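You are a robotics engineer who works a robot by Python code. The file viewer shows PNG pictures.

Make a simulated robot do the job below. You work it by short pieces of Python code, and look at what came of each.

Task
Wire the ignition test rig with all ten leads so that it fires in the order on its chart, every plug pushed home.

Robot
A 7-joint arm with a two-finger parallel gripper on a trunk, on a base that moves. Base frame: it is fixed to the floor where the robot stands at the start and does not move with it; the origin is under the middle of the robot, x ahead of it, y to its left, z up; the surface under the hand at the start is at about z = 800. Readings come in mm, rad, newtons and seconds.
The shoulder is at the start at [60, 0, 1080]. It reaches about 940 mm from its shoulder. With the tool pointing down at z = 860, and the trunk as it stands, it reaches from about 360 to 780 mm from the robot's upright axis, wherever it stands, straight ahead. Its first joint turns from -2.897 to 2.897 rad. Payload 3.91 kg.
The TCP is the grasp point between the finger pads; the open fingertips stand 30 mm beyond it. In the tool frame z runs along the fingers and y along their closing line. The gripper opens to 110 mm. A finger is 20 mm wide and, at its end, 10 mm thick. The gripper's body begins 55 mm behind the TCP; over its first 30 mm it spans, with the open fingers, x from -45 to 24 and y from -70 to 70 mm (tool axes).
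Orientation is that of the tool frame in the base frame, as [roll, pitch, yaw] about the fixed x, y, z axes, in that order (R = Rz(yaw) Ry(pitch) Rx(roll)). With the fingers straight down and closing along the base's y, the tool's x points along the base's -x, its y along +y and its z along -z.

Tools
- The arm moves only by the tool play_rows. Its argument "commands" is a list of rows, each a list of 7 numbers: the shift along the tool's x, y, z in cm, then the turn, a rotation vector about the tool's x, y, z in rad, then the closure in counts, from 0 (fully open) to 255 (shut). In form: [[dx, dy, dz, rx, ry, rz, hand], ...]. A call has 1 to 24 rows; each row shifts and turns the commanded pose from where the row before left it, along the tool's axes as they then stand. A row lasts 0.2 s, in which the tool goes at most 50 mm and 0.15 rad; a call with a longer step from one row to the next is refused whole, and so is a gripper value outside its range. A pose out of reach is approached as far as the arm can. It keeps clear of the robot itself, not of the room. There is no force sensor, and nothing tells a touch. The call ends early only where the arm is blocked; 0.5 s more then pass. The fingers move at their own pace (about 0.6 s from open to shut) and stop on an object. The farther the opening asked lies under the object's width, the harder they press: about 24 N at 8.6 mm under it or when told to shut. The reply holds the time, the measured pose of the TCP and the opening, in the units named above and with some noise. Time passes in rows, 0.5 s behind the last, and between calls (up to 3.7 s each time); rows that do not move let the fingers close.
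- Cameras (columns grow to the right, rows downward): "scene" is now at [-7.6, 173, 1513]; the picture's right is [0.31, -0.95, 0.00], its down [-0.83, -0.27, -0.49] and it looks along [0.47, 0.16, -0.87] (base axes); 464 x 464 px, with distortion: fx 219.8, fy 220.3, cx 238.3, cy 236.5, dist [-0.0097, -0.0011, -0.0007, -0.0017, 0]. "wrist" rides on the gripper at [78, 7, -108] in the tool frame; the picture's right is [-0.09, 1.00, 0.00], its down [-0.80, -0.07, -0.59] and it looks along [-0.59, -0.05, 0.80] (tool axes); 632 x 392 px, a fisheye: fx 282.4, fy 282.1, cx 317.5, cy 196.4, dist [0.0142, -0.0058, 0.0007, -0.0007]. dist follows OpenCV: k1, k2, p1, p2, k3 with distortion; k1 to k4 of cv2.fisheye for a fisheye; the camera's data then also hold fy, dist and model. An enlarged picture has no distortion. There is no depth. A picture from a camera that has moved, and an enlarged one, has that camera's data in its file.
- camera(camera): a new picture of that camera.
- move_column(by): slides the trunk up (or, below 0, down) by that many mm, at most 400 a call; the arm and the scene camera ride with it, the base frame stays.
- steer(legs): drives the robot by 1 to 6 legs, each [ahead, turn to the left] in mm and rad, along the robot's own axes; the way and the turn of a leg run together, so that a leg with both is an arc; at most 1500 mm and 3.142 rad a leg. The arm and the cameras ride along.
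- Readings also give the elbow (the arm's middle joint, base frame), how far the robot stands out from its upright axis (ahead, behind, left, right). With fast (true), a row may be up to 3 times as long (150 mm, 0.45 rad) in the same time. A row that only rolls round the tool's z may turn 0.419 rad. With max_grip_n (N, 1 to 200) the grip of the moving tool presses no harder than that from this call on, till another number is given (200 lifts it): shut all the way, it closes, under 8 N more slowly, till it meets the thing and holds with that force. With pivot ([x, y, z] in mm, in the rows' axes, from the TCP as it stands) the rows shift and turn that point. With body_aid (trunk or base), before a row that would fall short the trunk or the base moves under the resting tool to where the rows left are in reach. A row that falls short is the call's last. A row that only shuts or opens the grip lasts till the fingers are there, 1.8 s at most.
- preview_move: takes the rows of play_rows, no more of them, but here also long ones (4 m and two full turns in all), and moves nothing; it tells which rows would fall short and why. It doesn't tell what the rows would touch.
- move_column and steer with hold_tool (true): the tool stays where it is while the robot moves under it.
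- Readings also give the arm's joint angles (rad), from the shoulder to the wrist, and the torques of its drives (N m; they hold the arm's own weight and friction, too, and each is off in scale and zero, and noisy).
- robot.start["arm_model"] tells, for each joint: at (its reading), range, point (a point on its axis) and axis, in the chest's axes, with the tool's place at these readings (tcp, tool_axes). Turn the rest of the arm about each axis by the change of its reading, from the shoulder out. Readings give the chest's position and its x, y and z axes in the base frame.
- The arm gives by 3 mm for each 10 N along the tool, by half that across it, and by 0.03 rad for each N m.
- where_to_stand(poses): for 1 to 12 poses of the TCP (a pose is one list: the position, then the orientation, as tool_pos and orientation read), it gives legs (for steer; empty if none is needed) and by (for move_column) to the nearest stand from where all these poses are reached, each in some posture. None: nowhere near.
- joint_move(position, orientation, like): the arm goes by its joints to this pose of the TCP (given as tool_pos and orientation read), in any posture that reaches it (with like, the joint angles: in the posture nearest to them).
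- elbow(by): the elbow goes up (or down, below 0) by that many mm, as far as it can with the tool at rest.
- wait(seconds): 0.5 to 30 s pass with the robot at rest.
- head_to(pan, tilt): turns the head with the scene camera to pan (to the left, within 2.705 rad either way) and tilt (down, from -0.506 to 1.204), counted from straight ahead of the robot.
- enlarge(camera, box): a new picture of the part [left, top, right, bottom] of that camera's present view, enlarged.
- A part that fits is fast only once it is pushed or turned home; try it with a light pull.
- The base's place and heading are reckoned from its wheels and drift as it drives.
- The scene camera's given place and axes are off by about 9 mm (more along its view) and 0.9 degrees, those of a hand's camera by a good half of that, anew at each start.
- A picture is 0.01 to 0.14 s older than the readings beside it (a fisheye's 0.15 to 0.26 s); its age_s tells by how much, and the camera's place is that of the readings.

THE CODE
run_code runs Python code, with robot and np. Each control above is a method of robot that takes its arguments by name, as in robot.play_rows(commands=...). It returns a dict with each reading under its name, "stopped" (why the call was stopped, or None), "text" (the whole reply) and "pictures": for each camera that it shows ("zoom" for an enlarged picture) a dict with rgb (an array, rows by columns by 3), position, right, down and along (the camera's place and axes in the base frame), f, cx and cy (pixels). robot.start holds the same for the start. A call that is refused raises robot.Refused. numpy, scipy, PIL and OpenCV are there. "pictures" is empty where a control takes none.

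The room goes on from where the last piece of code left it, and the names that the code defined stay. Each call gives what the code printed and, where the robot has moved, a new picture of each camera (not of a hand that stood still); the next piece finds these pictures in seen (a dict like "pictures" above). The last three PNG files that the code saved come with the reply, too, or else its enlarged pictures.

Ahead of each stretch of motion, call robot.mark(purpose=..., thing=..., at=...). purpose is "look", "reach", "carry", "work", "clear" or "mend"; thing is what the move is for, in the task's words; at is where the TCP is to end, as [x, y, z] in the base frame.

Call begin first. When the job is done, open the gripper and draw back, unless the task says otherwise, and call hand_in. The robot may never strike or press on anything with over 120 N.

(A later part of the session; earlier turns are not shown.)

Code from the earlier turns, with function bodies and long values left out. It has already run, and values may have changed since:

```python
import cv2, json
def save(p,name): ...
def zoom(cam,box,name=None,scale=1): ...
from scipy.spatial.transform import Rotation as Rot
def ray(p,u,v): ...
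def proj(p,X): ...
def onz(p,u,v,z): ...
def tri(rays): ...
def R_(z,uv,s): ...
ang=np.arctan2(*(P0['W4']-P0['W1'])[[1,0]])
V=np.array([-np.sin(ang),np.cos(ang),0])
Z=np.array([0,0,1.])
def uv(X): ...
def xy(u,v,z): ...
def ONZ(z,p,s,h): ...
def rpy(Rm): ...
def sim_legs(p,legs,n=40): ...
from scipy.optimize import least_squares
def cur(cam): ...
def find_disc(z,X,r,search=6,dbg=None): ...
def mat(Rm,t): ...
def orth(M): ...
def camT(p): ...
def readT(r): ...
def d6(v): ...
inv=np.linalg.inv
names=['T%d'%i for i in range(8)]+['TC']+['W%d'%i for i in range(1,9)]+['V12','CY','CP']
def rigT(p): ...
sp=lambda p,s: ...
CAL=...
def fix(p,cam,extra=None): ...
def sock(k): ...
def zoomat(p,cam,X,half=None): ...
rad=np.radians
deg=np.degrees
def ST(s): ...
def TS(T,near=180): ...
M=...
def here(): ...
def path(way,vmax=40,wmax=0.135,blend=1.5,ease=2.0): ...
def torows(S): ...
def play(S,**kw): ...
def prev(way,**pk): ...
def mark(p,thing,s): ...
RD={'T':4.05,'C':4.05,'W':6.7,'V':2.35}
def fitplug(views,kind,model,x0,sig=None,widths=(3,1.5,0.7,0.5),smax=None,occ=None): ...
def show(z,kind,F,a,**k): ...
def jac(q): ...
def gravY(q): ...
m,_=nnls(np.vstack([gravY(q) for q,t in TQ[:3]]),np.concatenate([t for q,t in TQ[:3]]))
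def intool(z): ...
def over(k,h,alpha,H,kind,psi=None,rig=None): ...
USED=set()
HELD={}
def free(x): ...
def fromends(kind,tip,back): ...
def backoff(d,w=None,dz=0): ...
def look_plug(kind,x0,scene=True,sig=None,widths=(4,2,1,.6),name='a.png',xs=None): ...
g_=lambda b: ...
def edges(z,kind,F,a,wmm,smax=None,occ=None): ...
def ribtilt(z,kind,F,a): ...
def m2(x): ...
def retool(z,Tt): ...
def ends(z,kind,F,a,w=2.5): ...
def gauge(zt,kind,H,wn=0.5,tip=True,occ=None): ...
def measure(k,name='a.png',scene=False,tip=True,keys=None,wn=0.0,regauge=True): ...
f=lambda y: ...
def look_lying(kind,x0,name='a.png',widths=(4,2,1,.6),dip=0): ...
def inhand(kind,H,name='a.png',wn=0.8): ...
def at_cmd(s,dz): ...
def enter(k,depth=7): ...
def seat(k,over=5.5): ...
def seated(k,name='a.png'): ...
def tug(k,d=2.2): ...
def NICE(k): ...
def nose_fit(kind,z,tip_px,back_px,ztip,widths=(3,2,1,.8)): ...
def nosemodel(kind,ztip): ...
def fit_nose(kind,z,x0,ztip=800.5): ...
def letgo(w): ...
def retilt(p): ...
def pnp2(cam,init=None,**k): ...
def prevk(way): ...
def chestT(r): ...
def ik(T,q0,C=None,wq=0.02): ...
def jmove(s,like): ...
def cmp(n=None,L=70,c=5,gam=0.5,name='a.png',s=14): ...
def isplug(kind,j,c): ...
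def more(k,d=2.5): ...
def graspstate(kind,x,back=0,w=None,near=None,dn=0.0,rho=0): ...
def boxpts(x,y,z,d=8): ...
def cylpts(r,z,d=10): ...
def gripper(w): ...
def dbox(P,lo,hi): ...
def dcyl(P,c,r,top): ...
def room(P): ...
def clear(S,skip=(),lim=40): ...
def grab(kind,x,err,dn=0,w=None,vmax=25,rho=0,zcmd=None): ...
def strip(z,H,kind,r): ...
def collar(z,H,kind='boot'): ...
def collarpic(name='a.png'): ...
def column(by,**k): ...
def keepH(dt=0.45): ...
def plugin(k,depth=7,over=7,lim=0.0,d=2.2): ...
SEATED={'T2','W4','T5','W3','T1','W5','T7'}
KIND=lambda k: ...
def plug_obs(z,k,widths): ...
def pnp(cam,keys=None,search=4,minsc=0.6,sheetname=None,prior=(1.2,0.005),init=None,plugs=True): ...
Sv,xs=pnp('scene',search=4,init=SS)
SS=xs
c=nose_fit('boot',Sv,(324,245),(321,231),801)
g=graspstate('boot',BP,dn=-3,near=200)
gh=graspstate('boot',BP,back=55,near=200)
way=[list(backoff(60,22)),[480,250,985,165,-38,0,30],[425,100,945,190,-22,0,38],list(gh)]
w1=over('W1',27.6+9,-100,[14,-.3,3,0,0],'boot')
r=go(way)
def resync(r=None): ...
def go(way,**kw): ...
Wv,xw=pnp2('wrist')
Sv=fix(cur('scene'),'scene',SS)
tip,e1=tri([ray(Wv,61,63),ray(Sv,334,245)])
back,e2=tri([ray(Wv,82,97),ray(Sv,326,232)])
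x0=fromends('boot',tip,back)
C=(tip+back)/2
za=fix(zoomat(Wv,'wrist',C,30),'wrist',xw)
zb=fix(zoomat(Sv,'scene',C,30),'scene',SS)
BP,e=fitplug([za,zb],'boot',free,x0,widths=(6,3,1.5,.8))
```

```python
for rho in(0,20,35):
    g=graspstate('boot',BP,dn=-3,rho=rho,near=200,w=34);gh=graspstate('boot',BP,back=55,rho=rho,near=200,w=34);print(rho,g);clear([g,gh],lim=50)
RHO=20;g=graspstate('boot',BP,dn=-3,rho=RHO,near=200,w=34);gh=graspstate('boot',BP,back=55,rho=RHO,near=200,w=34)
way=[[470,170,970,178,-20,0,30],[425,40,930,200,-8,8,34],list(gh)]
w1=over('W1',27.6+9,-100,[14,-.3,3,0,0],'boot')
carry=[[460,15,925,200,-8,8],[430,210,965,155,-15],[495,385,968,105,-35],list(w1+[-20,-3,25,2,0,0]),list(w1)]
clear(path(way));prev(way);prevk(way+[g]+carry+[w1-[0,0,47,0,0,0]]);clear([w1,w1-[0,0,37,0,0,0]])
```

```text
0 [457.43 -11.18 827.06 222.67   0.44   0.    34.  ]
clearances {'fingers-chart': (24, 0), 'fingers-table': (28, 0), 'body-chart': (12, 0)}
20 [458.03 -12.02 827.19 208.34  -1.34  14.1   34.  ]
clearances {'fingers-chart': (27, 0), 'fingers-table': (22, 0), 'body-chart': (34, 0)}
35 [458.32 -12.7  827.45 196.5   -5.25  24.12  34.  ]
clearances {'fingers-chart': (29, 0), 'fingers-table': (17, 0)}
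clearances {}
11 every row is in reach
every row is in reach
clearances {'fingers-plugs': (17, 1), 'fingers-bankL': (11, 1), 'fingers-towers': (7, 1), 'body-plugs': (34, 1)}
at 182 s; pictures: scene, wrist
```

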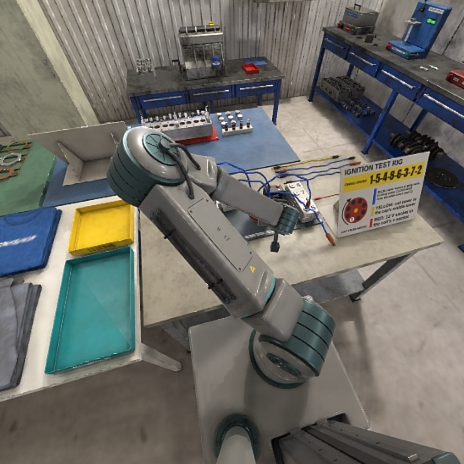

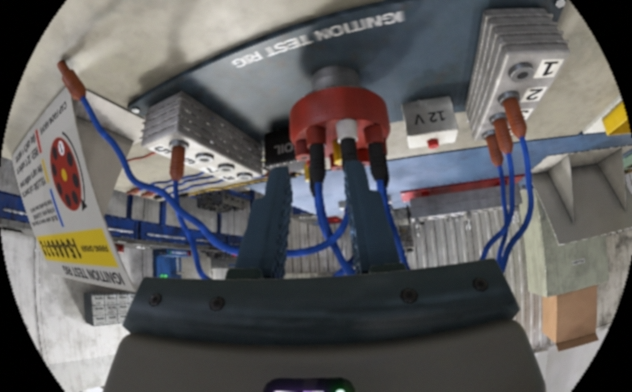

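```python
mark('reach','boot of the fifth blue lead',gh)
r=go(way[:2]);dev=TS(readT(r),M['psi'])-here()
if np.abs(dev[:3]).max()>4: resync()
r=go([list(gh)]);print(r['t'])
x,err=look_plug('boot',BP,scene=False,sig=[3,3,2,2,2])
```

```text
rows 9 cmd [425.  40. 930. 200.  -8.   8.] meas-cmd [-2.59  0.5   1.91 -0.24 -0.05  0.32] w 32.9 q [-0.07  1.09 -1.22  2.11 -1.62 -1.03  0.76] chest z 1162.9
rows 4 cmd [448.39  -1.43 882.53 208.34  -1.34  14.1 ] meas-cmd [-1.37  0.82  2.1  -0.23  0.28  0.14] w 32.9 q [-0.04  1.23 -1.16  1.99 -1.51 -0.92  0.66] chest z 1162.9
185.1
plug [ 450.49  -21.62  817.93 -136.69   44.14] (297, 0.03382902995964109, 0.9528619528619529) tool-cmd [-1.18  0.52  0.37 -0.04  0.15  0.1 ]
at 185 s; pictures: scene, wrist, a.png
```

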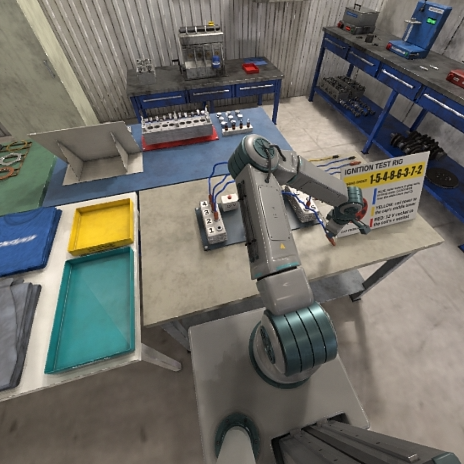

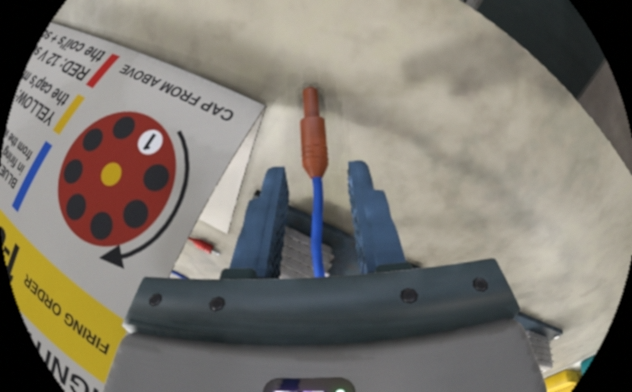

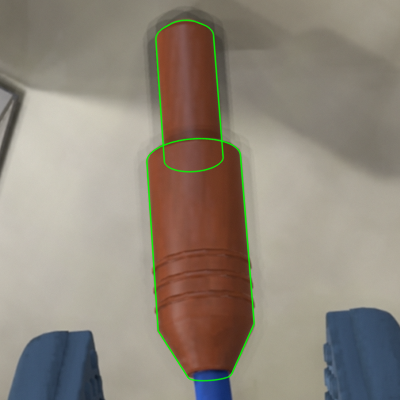

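```python
r=grab('boot',x,err*[.8,.8,1,0,0,0],dn=-3,rho=RHO,w=34)
inhand('boot',[14,0,3,0,0],wn=0.6,name=None)
assert 16.5<r['width']<19.5 and abs(HELD['H'][2]-3)<3.5
s=over('W1',27.6+9,-100,HELD['H'],'boot');s[:2]-=[0.5,1.5]
way=[[455,15,920,200,-8,8],[420,210,955,155,-15],[490,390,968,105,-35],list(s+[-22,-3,25,2,0,0]),list(s)]
clear(path(way))
mark('carry','boot of the fifth blue lead to well 1',s)
r=go(way);print(r['t'])
measure('W1',scene=True,wn=0.3);cmp(L=90,c=6,s=11,name='b.png')
zs=zoom('scene',[190,145,330,265],'c.png',1.5)
```

```text
rows 6 cmd [460.88 -14.54 825.28 209.08  -0.92  14.21] meas-cmd [-2.97 -0.75  1.39 -0.26  0.21  0.38] w 17.5 q [ 0.01  1.34 -1.07  1.89 -1.4  -0.87  0.64] chest z 1163.9
F [-0.92 -0.29 -1.18]
in hand [11.96 -0.08  2.83 -0.11  0.19] tip n 2.77 left [-0. -0.] (0.0976095625347506, 0.6535947712418301)
clearances {'fingers-chart': (37, 0), 'fingers-table': (31, 0), 'body-chart': (35, 0), 'fingers-plugs': (25, 21)}
rows 22 cmd [605.87 431.42 924.14  80.   -44.89   0.19] meas-cmd [-0.07 -0.17 -0.76 -0.11 -0.09 -0.17] w 17.4 q [-0.76  1.05 -0.54  1.54 -0.23  1.07  2.24] chest z 1163.3
192.7
pnp wrist ['t0', 't1', 'T3', 't7', 'TC', 'W1', 'w2', 'w3', 'w4', 'W8', 'V12', 'CY'] med 0.14 max 1.16 slack [-0.23 -0.99 -3.04] [ 2.1   0.17 -3.59]
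in hand [11.84 -0.1   2.88 -0.03  0.01] tip n 2.87 left [-0.  0.] (0.05992666562681573, 0.7767857142857143)
tool-cmd [ 0.87  3.28 -1.07 -0.04  0.01 -0.03] 
tip-sock [0.3  1.9  8.02] face-sock [ 0.37  1.84 35.66] lean deg [-0.13  0.12] F [-1.72 -1.22 -0.13]
pnp scene ['W1', 'W7', 'W8', 'V12', 'CP'] med 0.06 max 0.20 slack [ 0.16  0.36 -0.53] [ 0.22 -0.58  0.09]
at 193 s; pictures: scene, wrist, a.png, b.png, c.png
```

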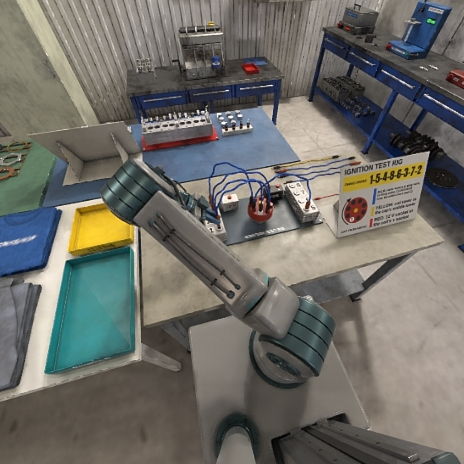

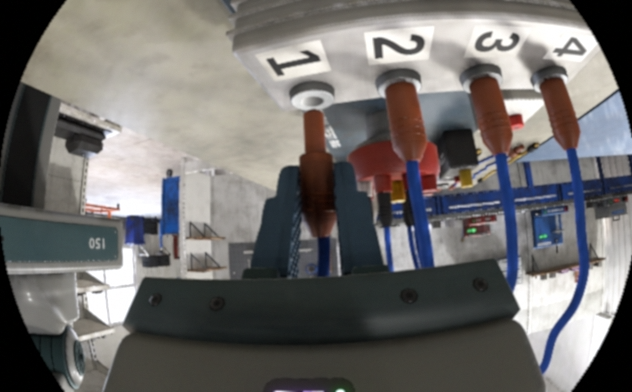

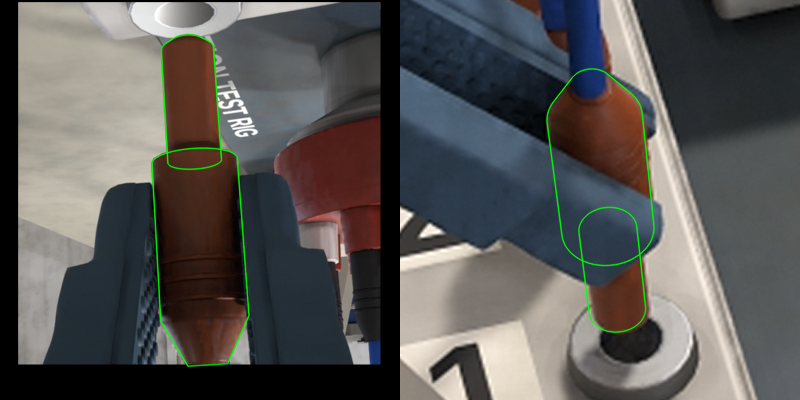

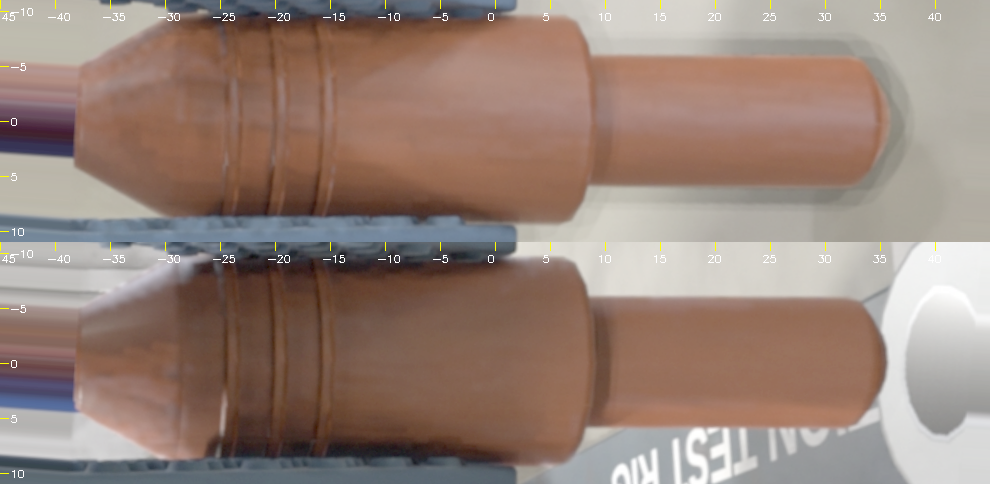

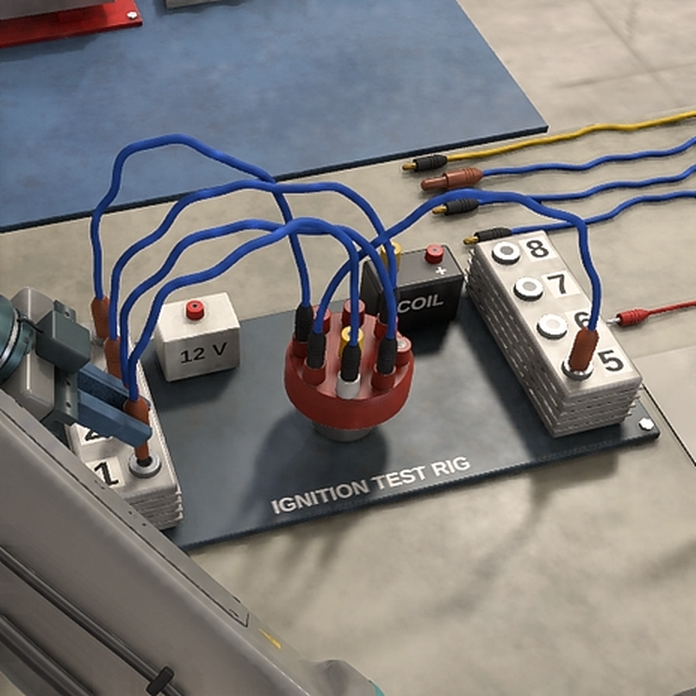

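```python
def handzoom(kind=None):
    kind=kind or HELD['kind'];return intool(robot.enlarge(camera='wrist',box=[265,118,371,236] if kind!='boot' else [244,98,392,246])['pictures']['zoom'])
HELD['H'][2]-=0.6;HELD['H'][3]-=0.5
print(plugin('W1',9,10.5,lim=0.2,d=2.3))
```

```text
rows 6 cmd [605.57 430.09 907.1   80.   -44.49   0.04] meas-cmd [ 0.28 -0.71  0.18 -0.1  -0.49  0.02] w 17.4 q [-0.75  1.08 -0.54  1.53 -0.22  1.05  2.25] chest z 1163.3
pnp wrist ['t1', 'w2', 'w3', 'w4', 'V12'] med 0.14 max 0.20 slack [-0.74  0.06 -2.95] [ 2.65  0.89 -2.3 ]
tool-cmd [ 0.85  3.18  1.08  0.03 -0.4   0.1 ] 
tip-sock [-0.15 -0.37 -6.87] face-sock [-0.05 -0.18 20.77] lean deg [-0.19 -0.38] F [-1.9  -1.86  1.59]
rows 7 cmd [605.57 430.09 877.96  80.   -44.49   0.04] meas-cmd [-0.26  0.1  10.56 -0.43 -1.41  0.06] w 17.5 q [-0.75  1.13 -0.53  1.5  -0.21  1.05  2.26] chest z 1162.1
slip -0.32
pnp wrist ['t1', 'w3', 'w4', 'V12'] med 0.03 max 0.41 slack [-1.14 -2.63 -2.3 ] [2.86 5.56 2.99]
tool-cmd [ 0.4   3.2   7.85 -0.14 -1.37 -0.2 ] 
tip-sock [ -0.51  -1.04 -28.94] face-sock [-0.48 -0.36 -1.32] lean deg [-0.07 -1.4 ] F [-5.3  -1.31 26.64]
gap -1.316027480179855
rows 2 cmd [605.57 430.09 889.19  80.   -44.49   0.04] meas-cmd [-0.89 -1.52 -0.94 -0.32 -0.66  0.19] w 17.3 q [-0.75  1.12 -0.53  1.51 -0.21  1.03  2.26] chest z 1162.5
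slip -0.72
pnp wrist ['t1', 'V12'] med 0.00 max 0.00 slack [-1.59 -4.4  -1.18] [-8.21  6.23  4.57]
tool-cmd [ 0.31  2.84 -3.89 -0.02 -1.21 -0.12] 
tip-sock [ -0.64  -1.27 -28.73] face-sock [-0.58 -0.68 -1.1 ] lean deg [-0.12 -1.22] F [-4.42 -3.54 -2.87]
gap after pull -1.1040071520826586
True
at 196 s; pictures: scene, wrist, a.png
```

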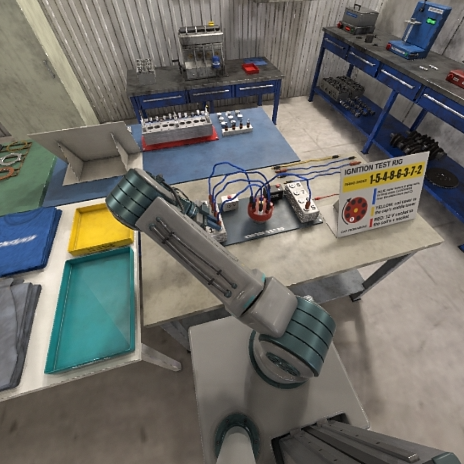

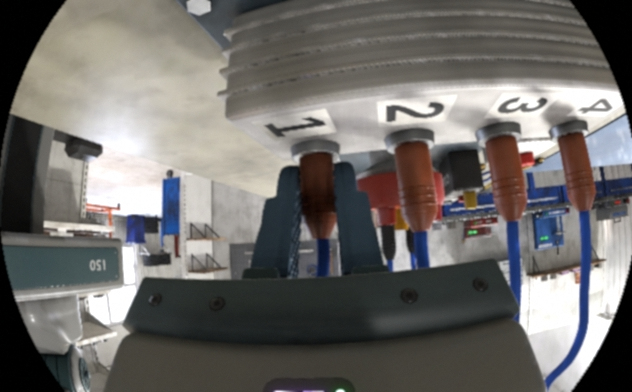

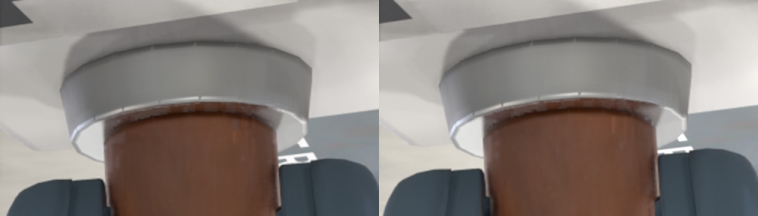

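```python
SEATED.add('W1')
Sv,xs=pnp('scene',search=4,init=SS);SS=xs
ZF1=fix(zoom('scene',[200,150,330,240]),'scene',SS);RIG1=CAL['rig'][1].copy()
way=[list(backoff(55,27)),[530,470,1010,80,-20,0,30],[476,390,1065,70,0,0,30]]
clear(path(way))
mark('clear','boot in well 1',way[-1]);letgo(27)
r=go(way);print(r['text'])
```

```text
pnp scene ['W7', 'W8', 'V12', 'CP'] med 0.07 max 0.10 slack [ 0.2   0.18 -1.08] [ 0.04 -0.93  0.51]
clearances {'fingers-bankL': (18, 0), 'fingers-towers': (13, 0), 'fingers-plugs': (0, 0)}
rows 2 cmd [605.57 430.09 886.89  80.   -44.49   0.04] meas-cmd [ 0.24 -0.29  1.19 -0.23 -0.49 -0.02] w 27.0 q [-0.75  1.12 -0.53  1.51 -0.21  1.03  2.26] chest z 1163.5
rows 10 cmd [ 476.  390. 1065.   70.   -0.    0.] meas-cmd [-0.9   1.13  0.5  -0.   -0.23 -0.21] w 30.3 q [-0.47  0.2  -0.46  2.21  0.13  0.75  1.82] chest z 1164.0
t: 199.7
tool_pos: [365.3, 495.3, 1095.5]
orientation: [3.138, 0.004, 1.468]
width: 30.3
joint angles: [-0.473, 0.204, -0.464, 2.208, 0.126, 0.752, 1.824]
joint torques: [-0.48, -9.99, -1.01, -7.12, 0.06, 0.01, 0.11]
elbow: [101.4, 452.9, 1526.0]
joints allow a turn about the tool's z of: [2.094, -5.061]
trunk travel left (down, up): [-608.0, 2.0]
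robot x, y, heading: [-55.1, 381.8, 0.224]
stands out: [493.0, 256.0, 258.0, 258.0]
chest position: [-53.0, 383.0, 1164.0]
chest axes: [[0.9755, 0.2202, 0.0002], [-0.2202, 0.9755, 0.0], [-0.0002, 0.0, 1.0]]
head pan, tilt: [-0.251, 0.949]
at 200 s; pictures: scene, wrist, 2869_zoom.png, 2870_zoom.png, 2871_zoom.png
```

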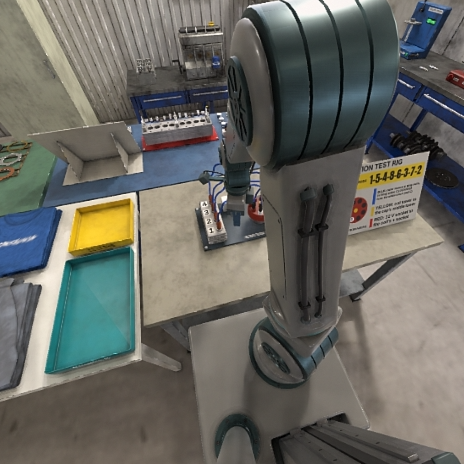

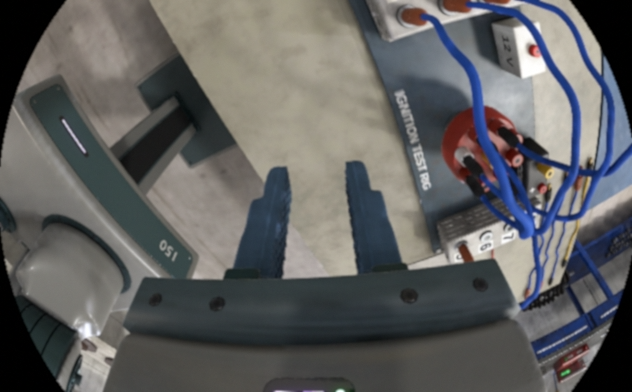

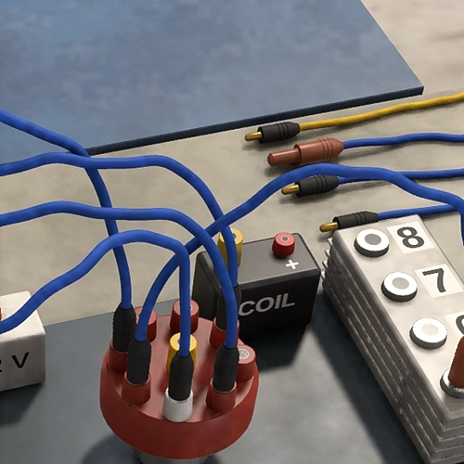

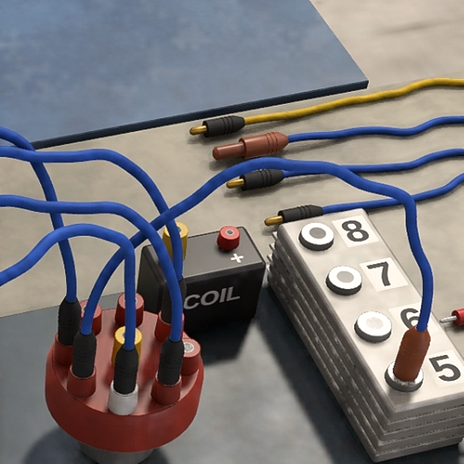

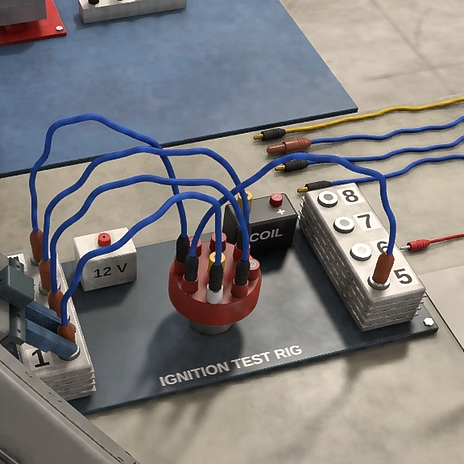

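```python
Wv,xw=pnp2('wrist')
WF1=fix(zoom('wrist',[400,20,620,280]),'wrist',xw);save(cv2.resize(WF1['rgb'],None,fx=1.3,fy=1.3),'a.png')
za=zoomat(Wv,'wrist',sock('T0')+15*Z,45);save(za,'b.png')
ims=[]
for k in['W1','W2','W5']:
    z=fix(zoomat(Wv,'wrist',sock(k)+10*Z,25),'wrist',xw);ims.append(show(z,'boot',sock(k),-Z,size=300))
save(np.hstack(ims),'c.png')
```

```text
pnp wrist ['t0', 't1', 't2', 'T4', 't7', 'w1', 'w5', 'W6', 'V12', 'CY', 'CP'] med 0.14 max 0.73 slack [-1.07 -3.88 -0.79] [ 0.39  4.53 -6.14]
at 200 s; pictures: a.png, b.png, c.png
```

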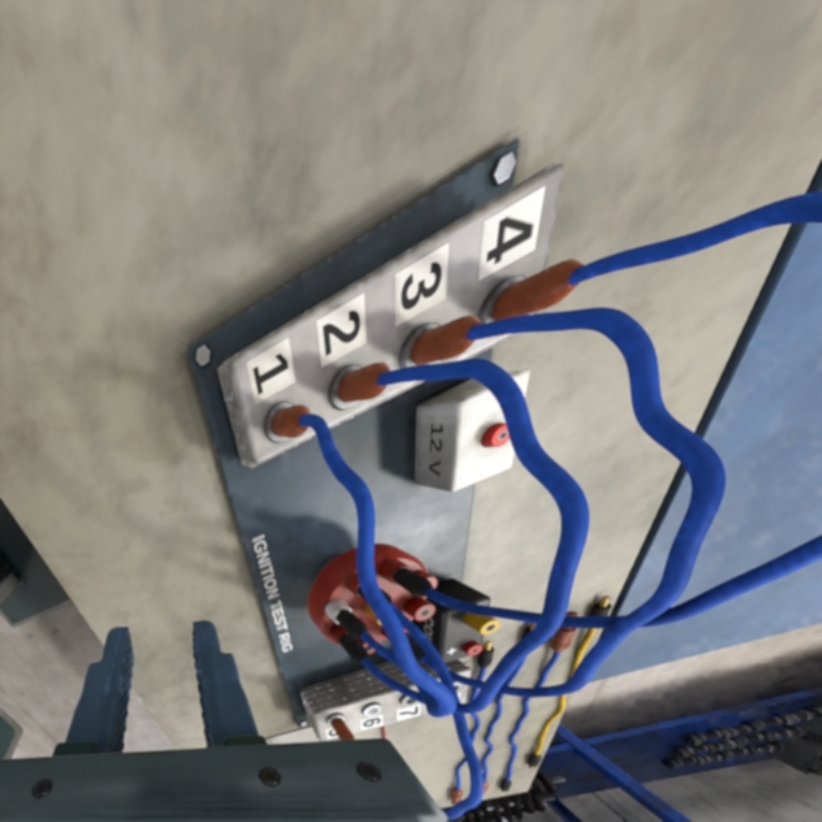

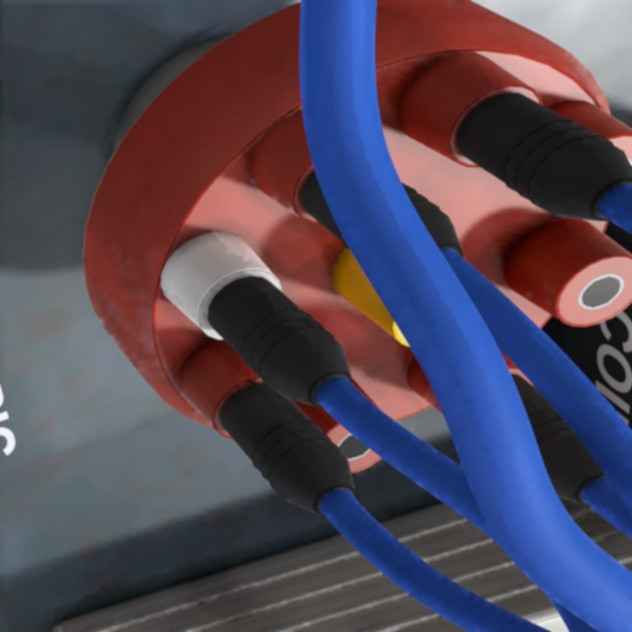

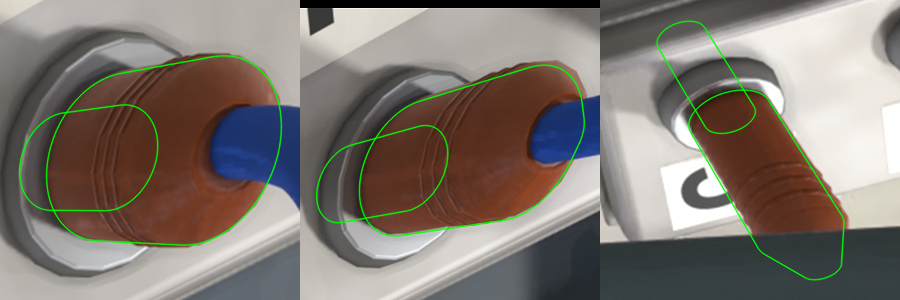

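```python
legs=[[-210,0],[0,-(np.pi/2-0.022)],[938,0],[707,np.pi/2],[1015,0],[0,np.pi/2]]
P=sim_legs((-55.1,381.8,0.224),legs);print(uv([*P[-1][:2],0]),P[-1][2]-ang)
robot.mark(purpose='reach',thing='stand at the back right corner, for the far leads',at=[float(x) for x in xy(1290,-560,1095)])
r=robot.steer(legs=[[float(a),float(b)] for a,b in legs]);print(r['stopped']);print(r['text']);RD_=r
r=robot.head_to(pan=0.4,tilt=0.85)
```

```text
[ 1294.4  -1000.18     0.  ] 1.5704874391057275
None
t: 222.3
tool_pos: [1386.0, -136.6, 1094.4]
orientation: [3.14, 0.006, 3.109]
width: 30.3
joint angles: [-0.471, 0.206, -0.463, 2.204, 0.126, 0.756, 1.824]
joint torques: [0.34, -10.41, -1.04, -6.98, 0.18, -0.01, 0.0]
elbow: [1445.9, -397.9, 1531.1]
trunk travel left (down, up): [-609.0, 1.0]
robot x, y, heading: [1525.3, -546.1, 1.863]
stands out: [494.0, 255.0, 258.0, 258.0]
chest position: [1528.5, -546.1, 1163.5]
chest axes: [[-0.2896, 0.9572, -0.0002], [-0.9572, -0.2896, 0.0], [-0.0001, 0.0002, 1.0]]
head pan, tilt: [-0.251, 0.949]
cut short: leg 4
at 224 s; pictures: scene, wrist
```

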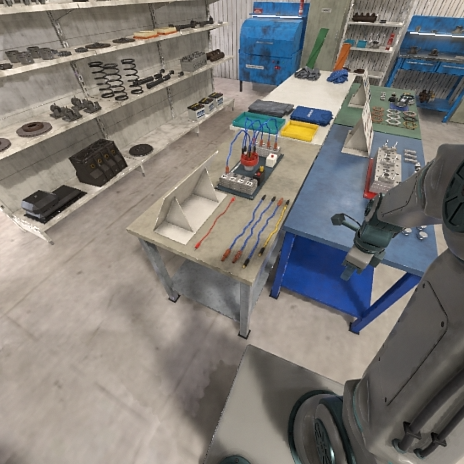

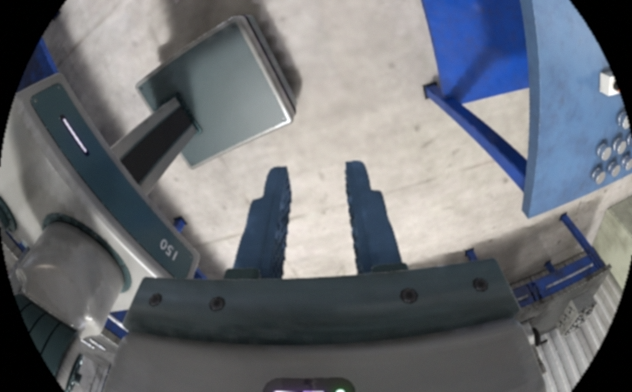

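```python
M['last']=r;S5=cur('scene');print(r['text'])
zA=zoom('scene',[205,115,285,195],'a.png',2)
zB=zoom('scene',[120,150,380,350],'b.png',2)
```

```text
t: 223.7
tool_pos: [1385.8, -136.9, 1094.5]
orientation: [3.14, 0.006, 3.109]
width: 30.3
joint angles: [-0.471, 0.206, -0.463, 2.206, 0.126, 0.756, 1.824]
joint torques: [-0.48, -10.71, -0.91, -6.98, 0.12, -0.08, 0.03]
elbow: [1445.6, -399.5, 1529.2]
trunk travel left (down, up): [-609.0, 1.0]
robot x, y, heading: [1525.3, -546.1, 1.863]
stands out: [494.0, 255.0, 271.0, 258.0]
chest position: [1528.5, -546.3, 1163.5]
chest axes: [[-0.2896, 0.9571, 0.0], [-0.9571, -0.2896, -0.0001], [-0.0001, 0.0, 1.0]]
head pan, tilt: [0.398, 0.852]
at 224 s; pictures: a.png, b.png
```

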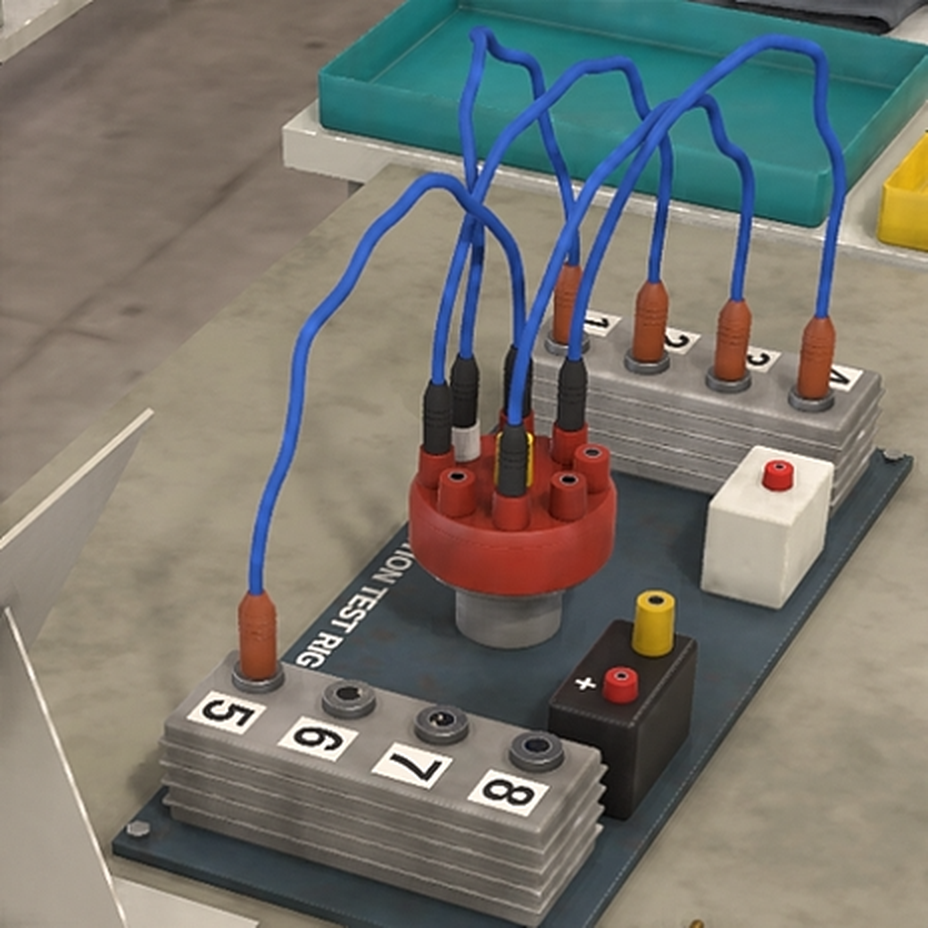

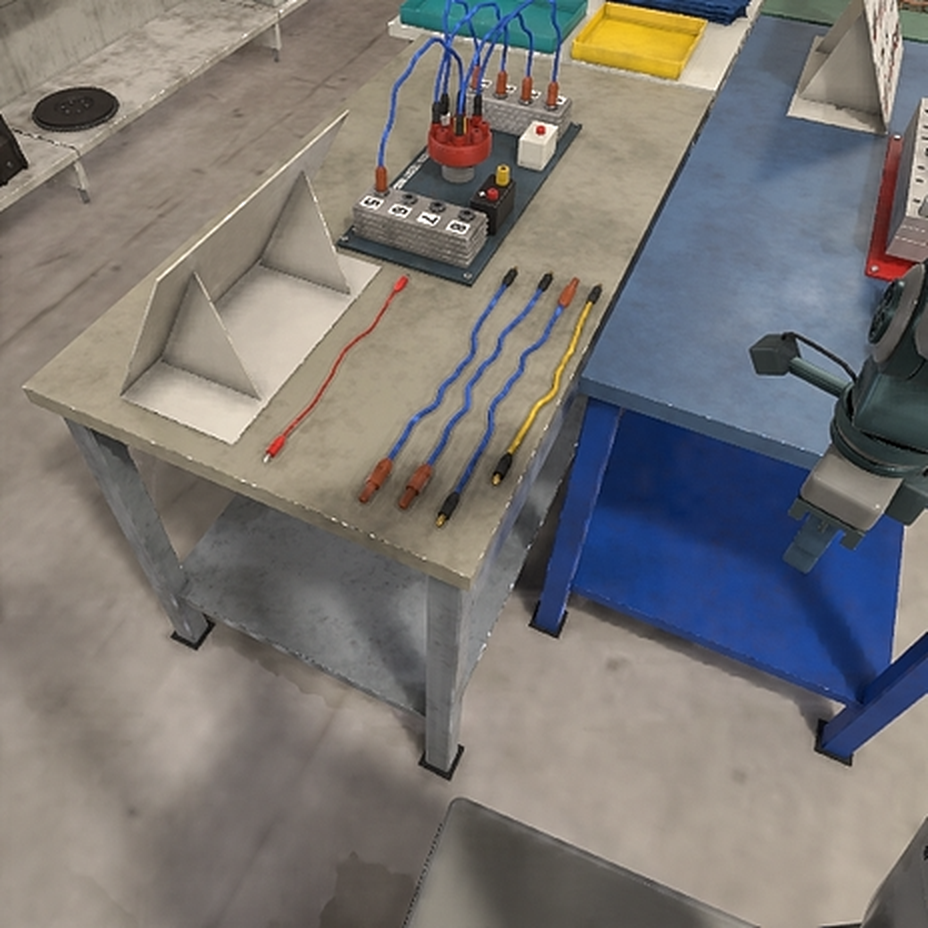

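```python
D=np.eye(4)   # odometry frame -> my table frame (that of the front stand)
def fix(p,cam,extra=None):
    T=D@camT(p)@d6(CAL['off'][cam])
    if extra is not None: T=T@d6(extra)
    q={k:v for k,v in p.items() if k[0]!='_'};q['position']=T[:3,3];q['right'],q['down'],q['along']=T[:3,0],T[:3,1],T[:3,2];return q
def readT(r): return D@mat(Rot.from_euler('xyz',r['orientation']).as_matrix(),r['tool_pos'])
def chestT(r): return D@mat(orth(np.array(r['chest axes']).T),r['chest position'])
def force(r):
    q=np.array(r['joint angles']);e=np.array(r['joint torques'])-gravY(q)@m;J=jac(q)[0];F=-np.linalg.lstsq(J.T,e,rcond=None)[0];return uv(chestT(r)[:3,:3]@F)
def mark(p,thing,s): robot.mark(purpose=p,thing=thing,at=[round(float(x),1) for x in (inv(D)@ST(list(s[:6])+[0]*(6-len(s[:6]))))[:3,3]])
def jmove(s,like):
    T=inv(D)@ST(s);r=robot.joint_move(position=[float(x) for x in T[:3,3]],orientation=[float(x) for x in rpy(T[:3,:3])],like=[float(x) for x in like])
    M.update(T=ST(s),psi=s[3],last=r,q=np.array(r['joint angles']));print(r['stopped'],'meas-cmd',TS(readT(r),M['psi'])-here(),'q',M['q'],r['t']);return r
def basepose(r):
    x,y,h=r['robot x, y, heading'];return np.r_[uv((D@[x,y,0,1])[:3])[:2],deg(h+np.arctan2(D[1,0],D[0,0])-ang)]
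def relocate(pts):
    """pts: (picture, camera, pixel, known point); fits the planar drift D"""
    global D
    D0=D.copy();c=sock('TC')*[1,1,0]
    def setD(y):
        global D
        D=mat(np.eye(3),c+[y[0],y[1],0])@rigT([0,0,0,y[2]])@mat(np.eye(3),-c)@D0
    def f(y):
        setD(y);o=[]
        for z,cam,px,X in pts:
            oo,d=ray(fix(z,cam),*px);o.append(np.cross(X-oo,d))
        return np.concatenate(o)
    s=least_squares(f,np.zeros(3),x_scale=[1,1,.002],loss='soft_l1');e=f(s.x).reshape(-1,3);print('drift',s.x[:2],round(s.x[2],4),'res',np.linalg.norm(e,axis=1))
pts=[(zA,'scene',sp(p,2),sock(k)) for k,p in {'W6':(349,693),'W7':(441,719),'W8':(537,745),'CP':(621,676),'CY':(656,600),'V12':(779,466),'T3':(592,453),'T4':(568,480),'T6':(457,476)}.items()]
pts+=[(zA,'scene',sp(p,2),sock(k)+44*Z) for k,p in {'W4':(821,318),'W3':(737,301),'W2':(653,283),'W1':(571,265),'W5':(257,595)}.items()]
relocate(pts);print('base',basepose(r))
zBf=fix(zB,'scene')
for n,p,h in[('BR corner',(471,577),799),('FR corner',(23,386),799),('back edge',(580,377),799),('blue corner',(580,378),812),('blue edge',(826,456),812),('foot table',(450,779),0),('foot table2',(464,746),0),('foot blue',(558,637),0),('foot blue',(528,624),0),('foot blue2',(850,766),0),('sign base',(233,443),802),('sign base',(381,266),802),('gusset',(262,399),802),('gusset',(350,293),802),
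  ('red L',(409,273),805),('red R',(265,461),805),('L6 pin',(517,264),805),('L7 pin',(551,269),805),('L8 boot',(577,278),806),('Y L',(599,284),805),('L6 boot',(364,501),806),('L7 boot',(403,507),806),('L8 pin',(440,526),805),('Y R',(496,485),805)]:
    print(n,uv(ONZ(zBf,p,2,h)))
for h in(150,200,250): print('shelf',h,uv(ONZ(zBf,(468,680),2,h)),uv(ONZ(zBf,(575,590),2,h)),uv(ONZ(zBf,(845,700),2,h)))
for n,p,v in[('sign top L',(348,112),-59),('gusset top L',(303,171),-130),('gusset top R',(194,272),-420)]:
    o,d=R_(zBf,p,2);t=(v-o@V)/(d@V);print(n,uv(o+t*d))
```

```text
drift [  2.42 -63.15] 0.0131 res [0.54 0.46 0.61 0.76 0.38 0.52 0.22 0.21 0.28 0.36 0.97 0.93 0.77 2.32]
base [1347.89 -954.28   93.38]
BR corner [1020.96 -527.14  799.  ]
FR corner [ 322.58 -526.71  799.  ]
back edge [1031.9  -160.74  799.  ]
blue corner [1034.75 -175.53  812.  ]
blue edge [1366.14 -170.11  812.  ]
foot table [1014.25 -519.84    0.  ]
foot table2 [1013.41 -450.93    0.  ]
foot blue [1104.46 -148.18    0.  ]
foot blue [1034.28 -148.27    0.  ]
foot blue2 [1710.65 -152.26    0.  ]
sign base [ 655.5  -483.78  802.  ]
sign base [655.62 -63.8  802.  ]
gusset [ 645.71 -400.07  802.  ]
gusset [ 643.52 -146.28  802.  ]
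red L [707.19 -63.26 805.  ]
red R [ 712.55 -492.32  805.  ]
L6 pin [856.91  35.87 805.  ]
L7 pin [911.82  48.01 805.  ]
L8 boot [957.83  43.23 806.  ]
Y L [994.19  45.46 805.  ]
L6 boot [ 859.45 -491.72  806.  ]
L7 boot [ 907.28 -478.4   806.  ]
L8 pin [ 960.09 -482.88  805.  ]
Y R [ 997.82 -395.92  805.  ]
shelf 150 [ 985.06 -383.27  150.  ] [1107.48 -110.02  150.  ] [1638.31 -106.75  150.  ]
shelf 200 [ 991.41 -403.16  200.  ] [1109.63 -139.29  200.  ] [1622.25 -136.13  200.  ]
shelf 250 [ 997.77 -423.05  250.  ] [1111.79 -168.56  250.  ] [1606.18 -165.52  250.  ]
sign top L [ 611.24  -59.   1057.06]
gusset top L [ 571.16 -130.    991.21]
gusset top R [ 603.94 -420.   1024.86]
at 224 s; pictures: none, as the robot has not moved
```

```python
robot.mark(purpose='reach',thing='stand at the back right corner, for the far leads',at=[float(x) for x in (inv(D)@np.r_[xy(1283,25,1095),1])[:3]])
b=basepose(r);hdg=122;L=(b[0]-1284)/-np.cos(rad(hdg))
r=robot.steer(legs=[[0,float(rad(hdg-b[2]))],[float(L),0],[0,float(rad(90-hdg))]]);print(r['stopped'],r['text'][-60:],basepose(r));M['last']=r
def reloc_scene(search=(14,4)):
    for sr in search:
        p=cur('scene');pf=fix(p,'scene');pts=[]
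        for k in names:
            if k in USED: continue
            z=zoomat(pf,'scene',sock(k));o=find_disc(fix(z,'scene'),sock(k),RD[k[0] if k!='CP' else 'V'],sr)
            if o[3]>0.6 and abs(o[2]-RD[k[0] if k!='CP' else 'V'])<0.45: pts.append((z,'scene',o[0],sock(k)))
        relocate(pts)
reloc_scene();print('base',basepose(r))
Sv=fix(cur('scene'),'scene');zA=fix(zoomat(Sv,'scene',xy(710,200,900),45),'scene');im=cv2.resize(zA['rgb'],None,fx=1.5,fy=1.5)
for k in names: cv2.circle(im,tuple(int(x) for x in (proj(zA,sock(k))[0]+.5)*1.5),2,(0,255,0),-1)
save(im,'a.png')
```

```text
None 0.0001], [-0.0001, 0.0, 1.0]]
head pan, tilt: [0.398, 0.852] [1291.65 -855.72   90.29]
drift [-2.28  0.5 ] -0.0015 res [0.09 0.08 0.35 0.43]
drift [-0.43 -0.25] 0.0019 res [0.13 0.11]
base [1289.58 -854.53   90.31]
at 228 s; pictures: scene, wrist, a.png
```

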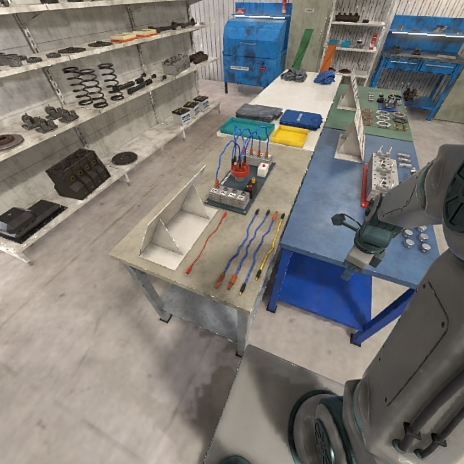

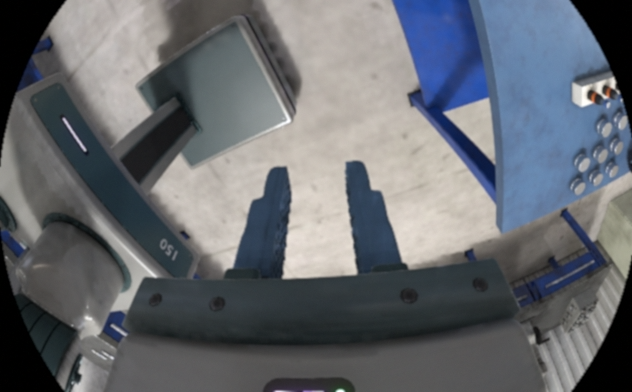

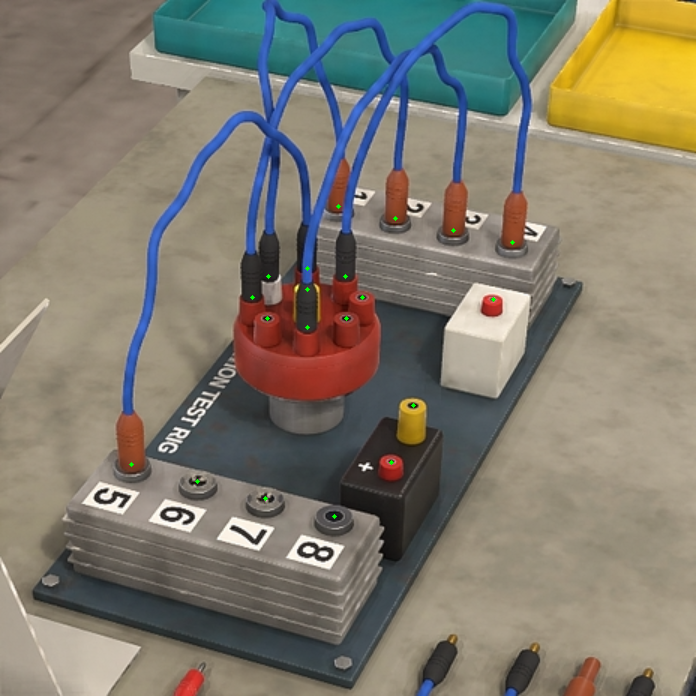

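```python
zB=fix(zoom('scene',[200,240,400,370],'a.png',2),'scene');Wv=fix(cur('wrist'),'wrist')
zW=fix(zoom('wrist',[130,0,460,180],'b.png',1.5),'wrist')
```

```text
at 228 s; pictures: a.png, b.png
```

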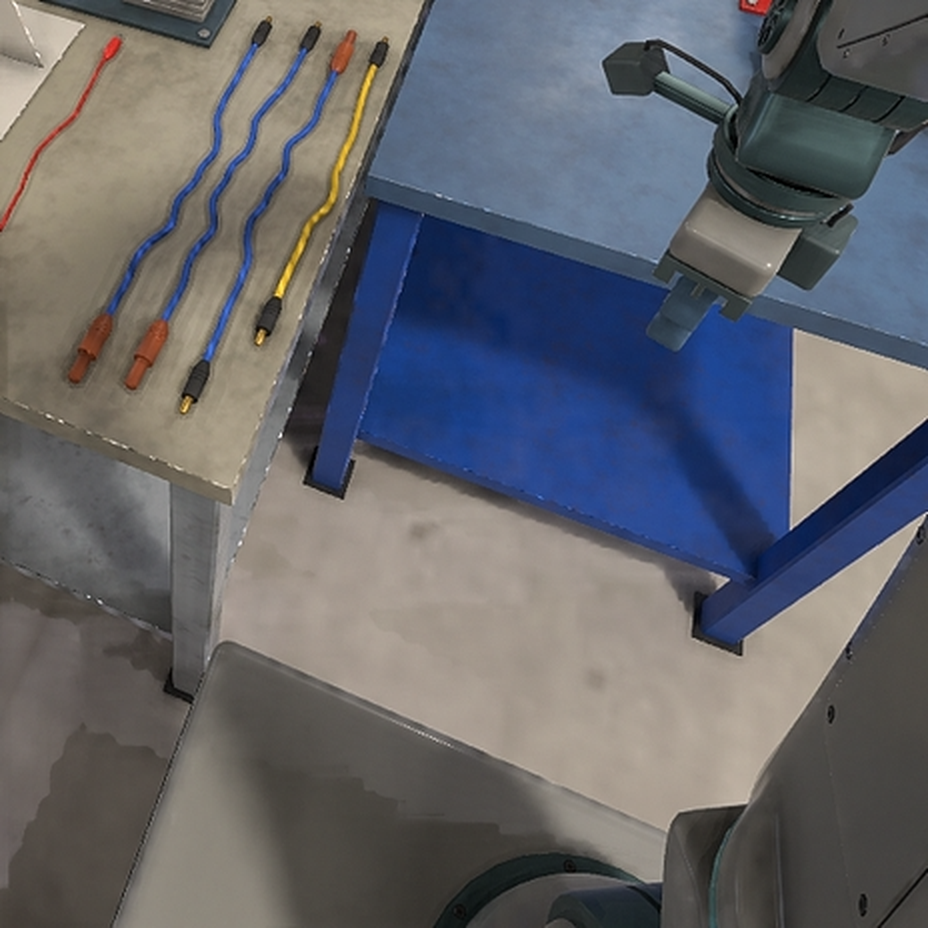

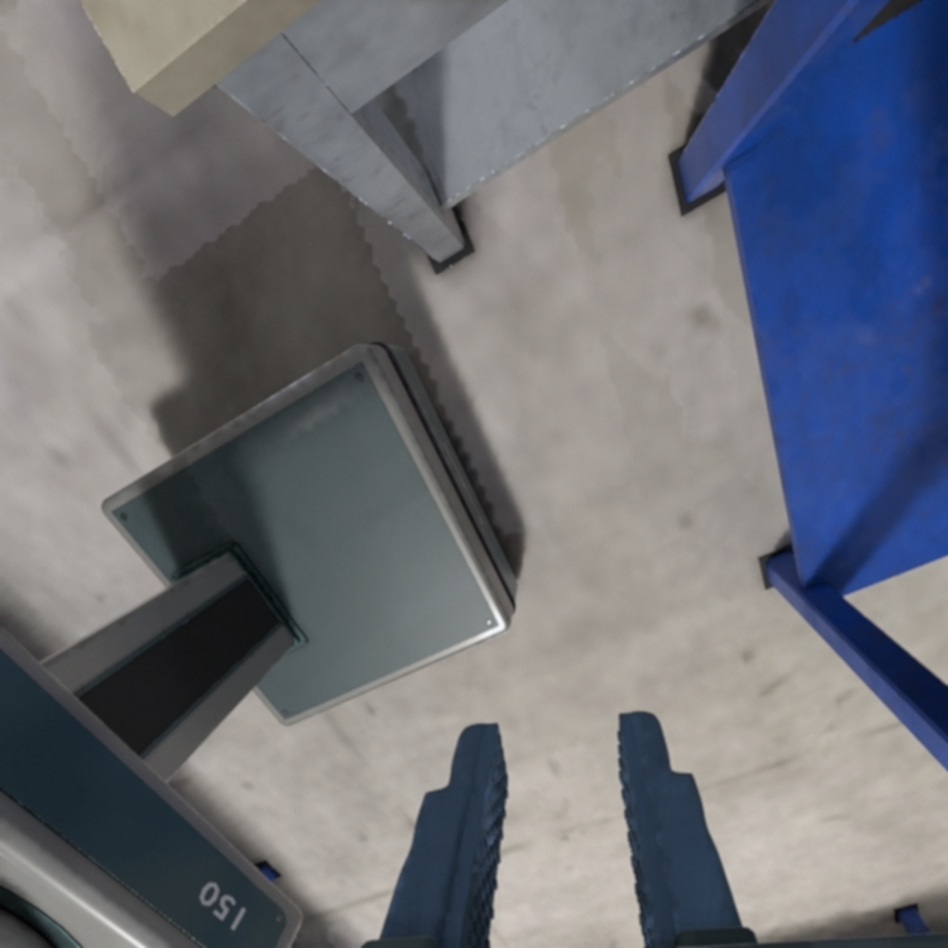

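```python
for n,a,b in[('table corner',(230,488),(133,92)),('blue foot',(343,497),(683,214)),('blue foot2',(741,654),(767,588))]:
    X,e=tri([R_(zB,a,2),R_(zW,b,1.5)]);print(n,uv(X),e)
print('foot',uv(ONZ(zW,(437,272),1.5,3)),uv(ONZ(zW,(472,250),1.5,3)),'blue foot',uv(ONZ(zW,(683,214),1.5,3)),uv(ONZ(zW,(767,588),1.5,3)))
for h in(150,200,250,300): print(h,'base',[uv(ONZ(zW,p,1.5,h))[:2] for p in[(370,343),(512,625),(102,503),(287,725)]],'shelves',uv(ONZ(zW,(446,208),1.5,h))[:2],uv(ONZ(zW,(725,175),1.5,h))[:2])
print('skirt',uv(ONZ(zW,(398,350),1.5,30)),uv(ONZ(zW,(516,585),1.5,30)))
```

```text
table corner [1021.77 -526.52  792.43] [3.938728322361261, 3.9387283223613663]
blue foot [1108.99 -143.88  -13.81] [4.402081713338398, 4.402081713338559]
blue foot2 [1714.02 -149.83    4.95] [3.873821718055197, 3.873821718055083]
foot [1023.22 -516.66    3.  ] [1022.94 -454.74    3.  ] blue foot [1114.35 -148.5     3.  ] [1718.99 -148.15    3.  ]
150 base [array([1071.49, -628.92]), array([1529.39, -630.45]), array([ 1068.82, -1156.11]), array([ 1532.49, -1158.59])] shelves [ 995.07 -457.95] [1111.13 -119.25]
200 base [array([1077.27, -617.45]), array([1513.27, -618.91]), array([ 1074.73, -1119.43]), array([ 1516.23, -1121.79])] shelves [1004.51 -454.65] [1115.02 -132.16]
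250 base [array([1083.06, -605.98]), array([1497.16, -607.36]), array([ 1080.64, -1082.74]), array([ 1499.97, -1084.99])] shelves [1013.95 -451.36] [1118.91 -145.07]
300 base [array([1088.85, -594.52]), array([1481.04, -595.82]), array([ 1086.56, -1046.06]), array([ 1483.7 , -1048.18])] shelves [1023.39 -448.07] [1122.8  -157.97]
skirt [1083.25 -620.39   30.  ] [1497.12 -613.6    30.  ]
at 228 s; pictures: none, as the robot has not moved
```

```python
r=robot.steer(legs=[[436,0]]);print(r['stopped'],r['text'][-90:],basepose(r))
r=robot.head_to(pan=0.75,tilt=0.9);M['last']=r
```

```text
None 0004], [-0.9719, -0.2355, -0.0001], [-0.0002, 0.0004, 1.0]]
head pan, tilt: [0.398, 0.852] [1286.1  -429.15   90.08]
at 232 s; pictures: scene, wrist
```

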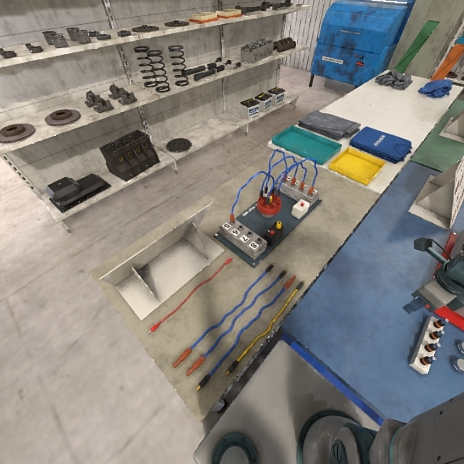

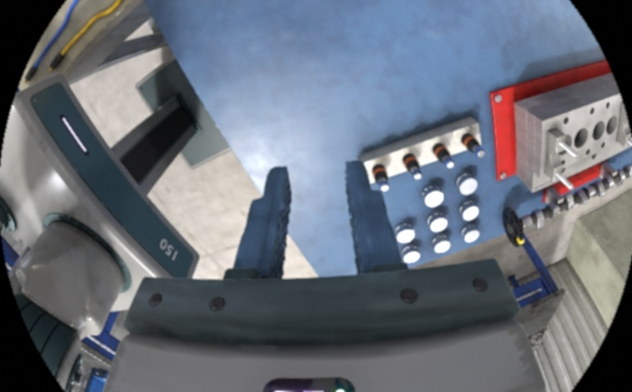

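```python
reloc_scene((14,5,3));print('base',basepose(r),r['chest position'][2],r['trunk travel left (down, up)'])
M['psi']=160;resync();print(here())
Sv,xs=pnp('scene',search=3);SS=xs
ZN1=fix(zoom('scene',[210,140,335,270],'a.png',2),'scene',SS)
ZN2=fix(zoom('scene',[130,230,320,410],'b.png',2),'scene',SS)
```

```text
drift [-4.66 11.26] -0.0013 res [0.13 0.03 0.25 0.27 0.15 0.08 0.13 0.31 0.12 0.34]
drift [0.01 0.01] 0.0001 res [0.09 0.06 0.24 0.25 0.15 0.12 0.2  0.26 0.03 0.41]
drift [-0.01  0.01] 0.0 res [0.09 0.05 0.24 0.24 0.15 0.12 0.2  0.31 0.02 0.41]
base [1283.51 -417.77   90.01] 1164.0 [-609.0, 1.0]
[1269.24   17.86 1065.2   161.34   -0.17   -0.09]
pnp scene ['T3', 'T4', 'TC', 'W6', 'W7', 'W8', 'V12', 'CY', 'CP'] med 0.15 max 0.36 slack [ 0.17  0.19 -0.7 ] [ 0.14 -0.17  0.11]
at 232 s; pictures: a.png, b.png
```

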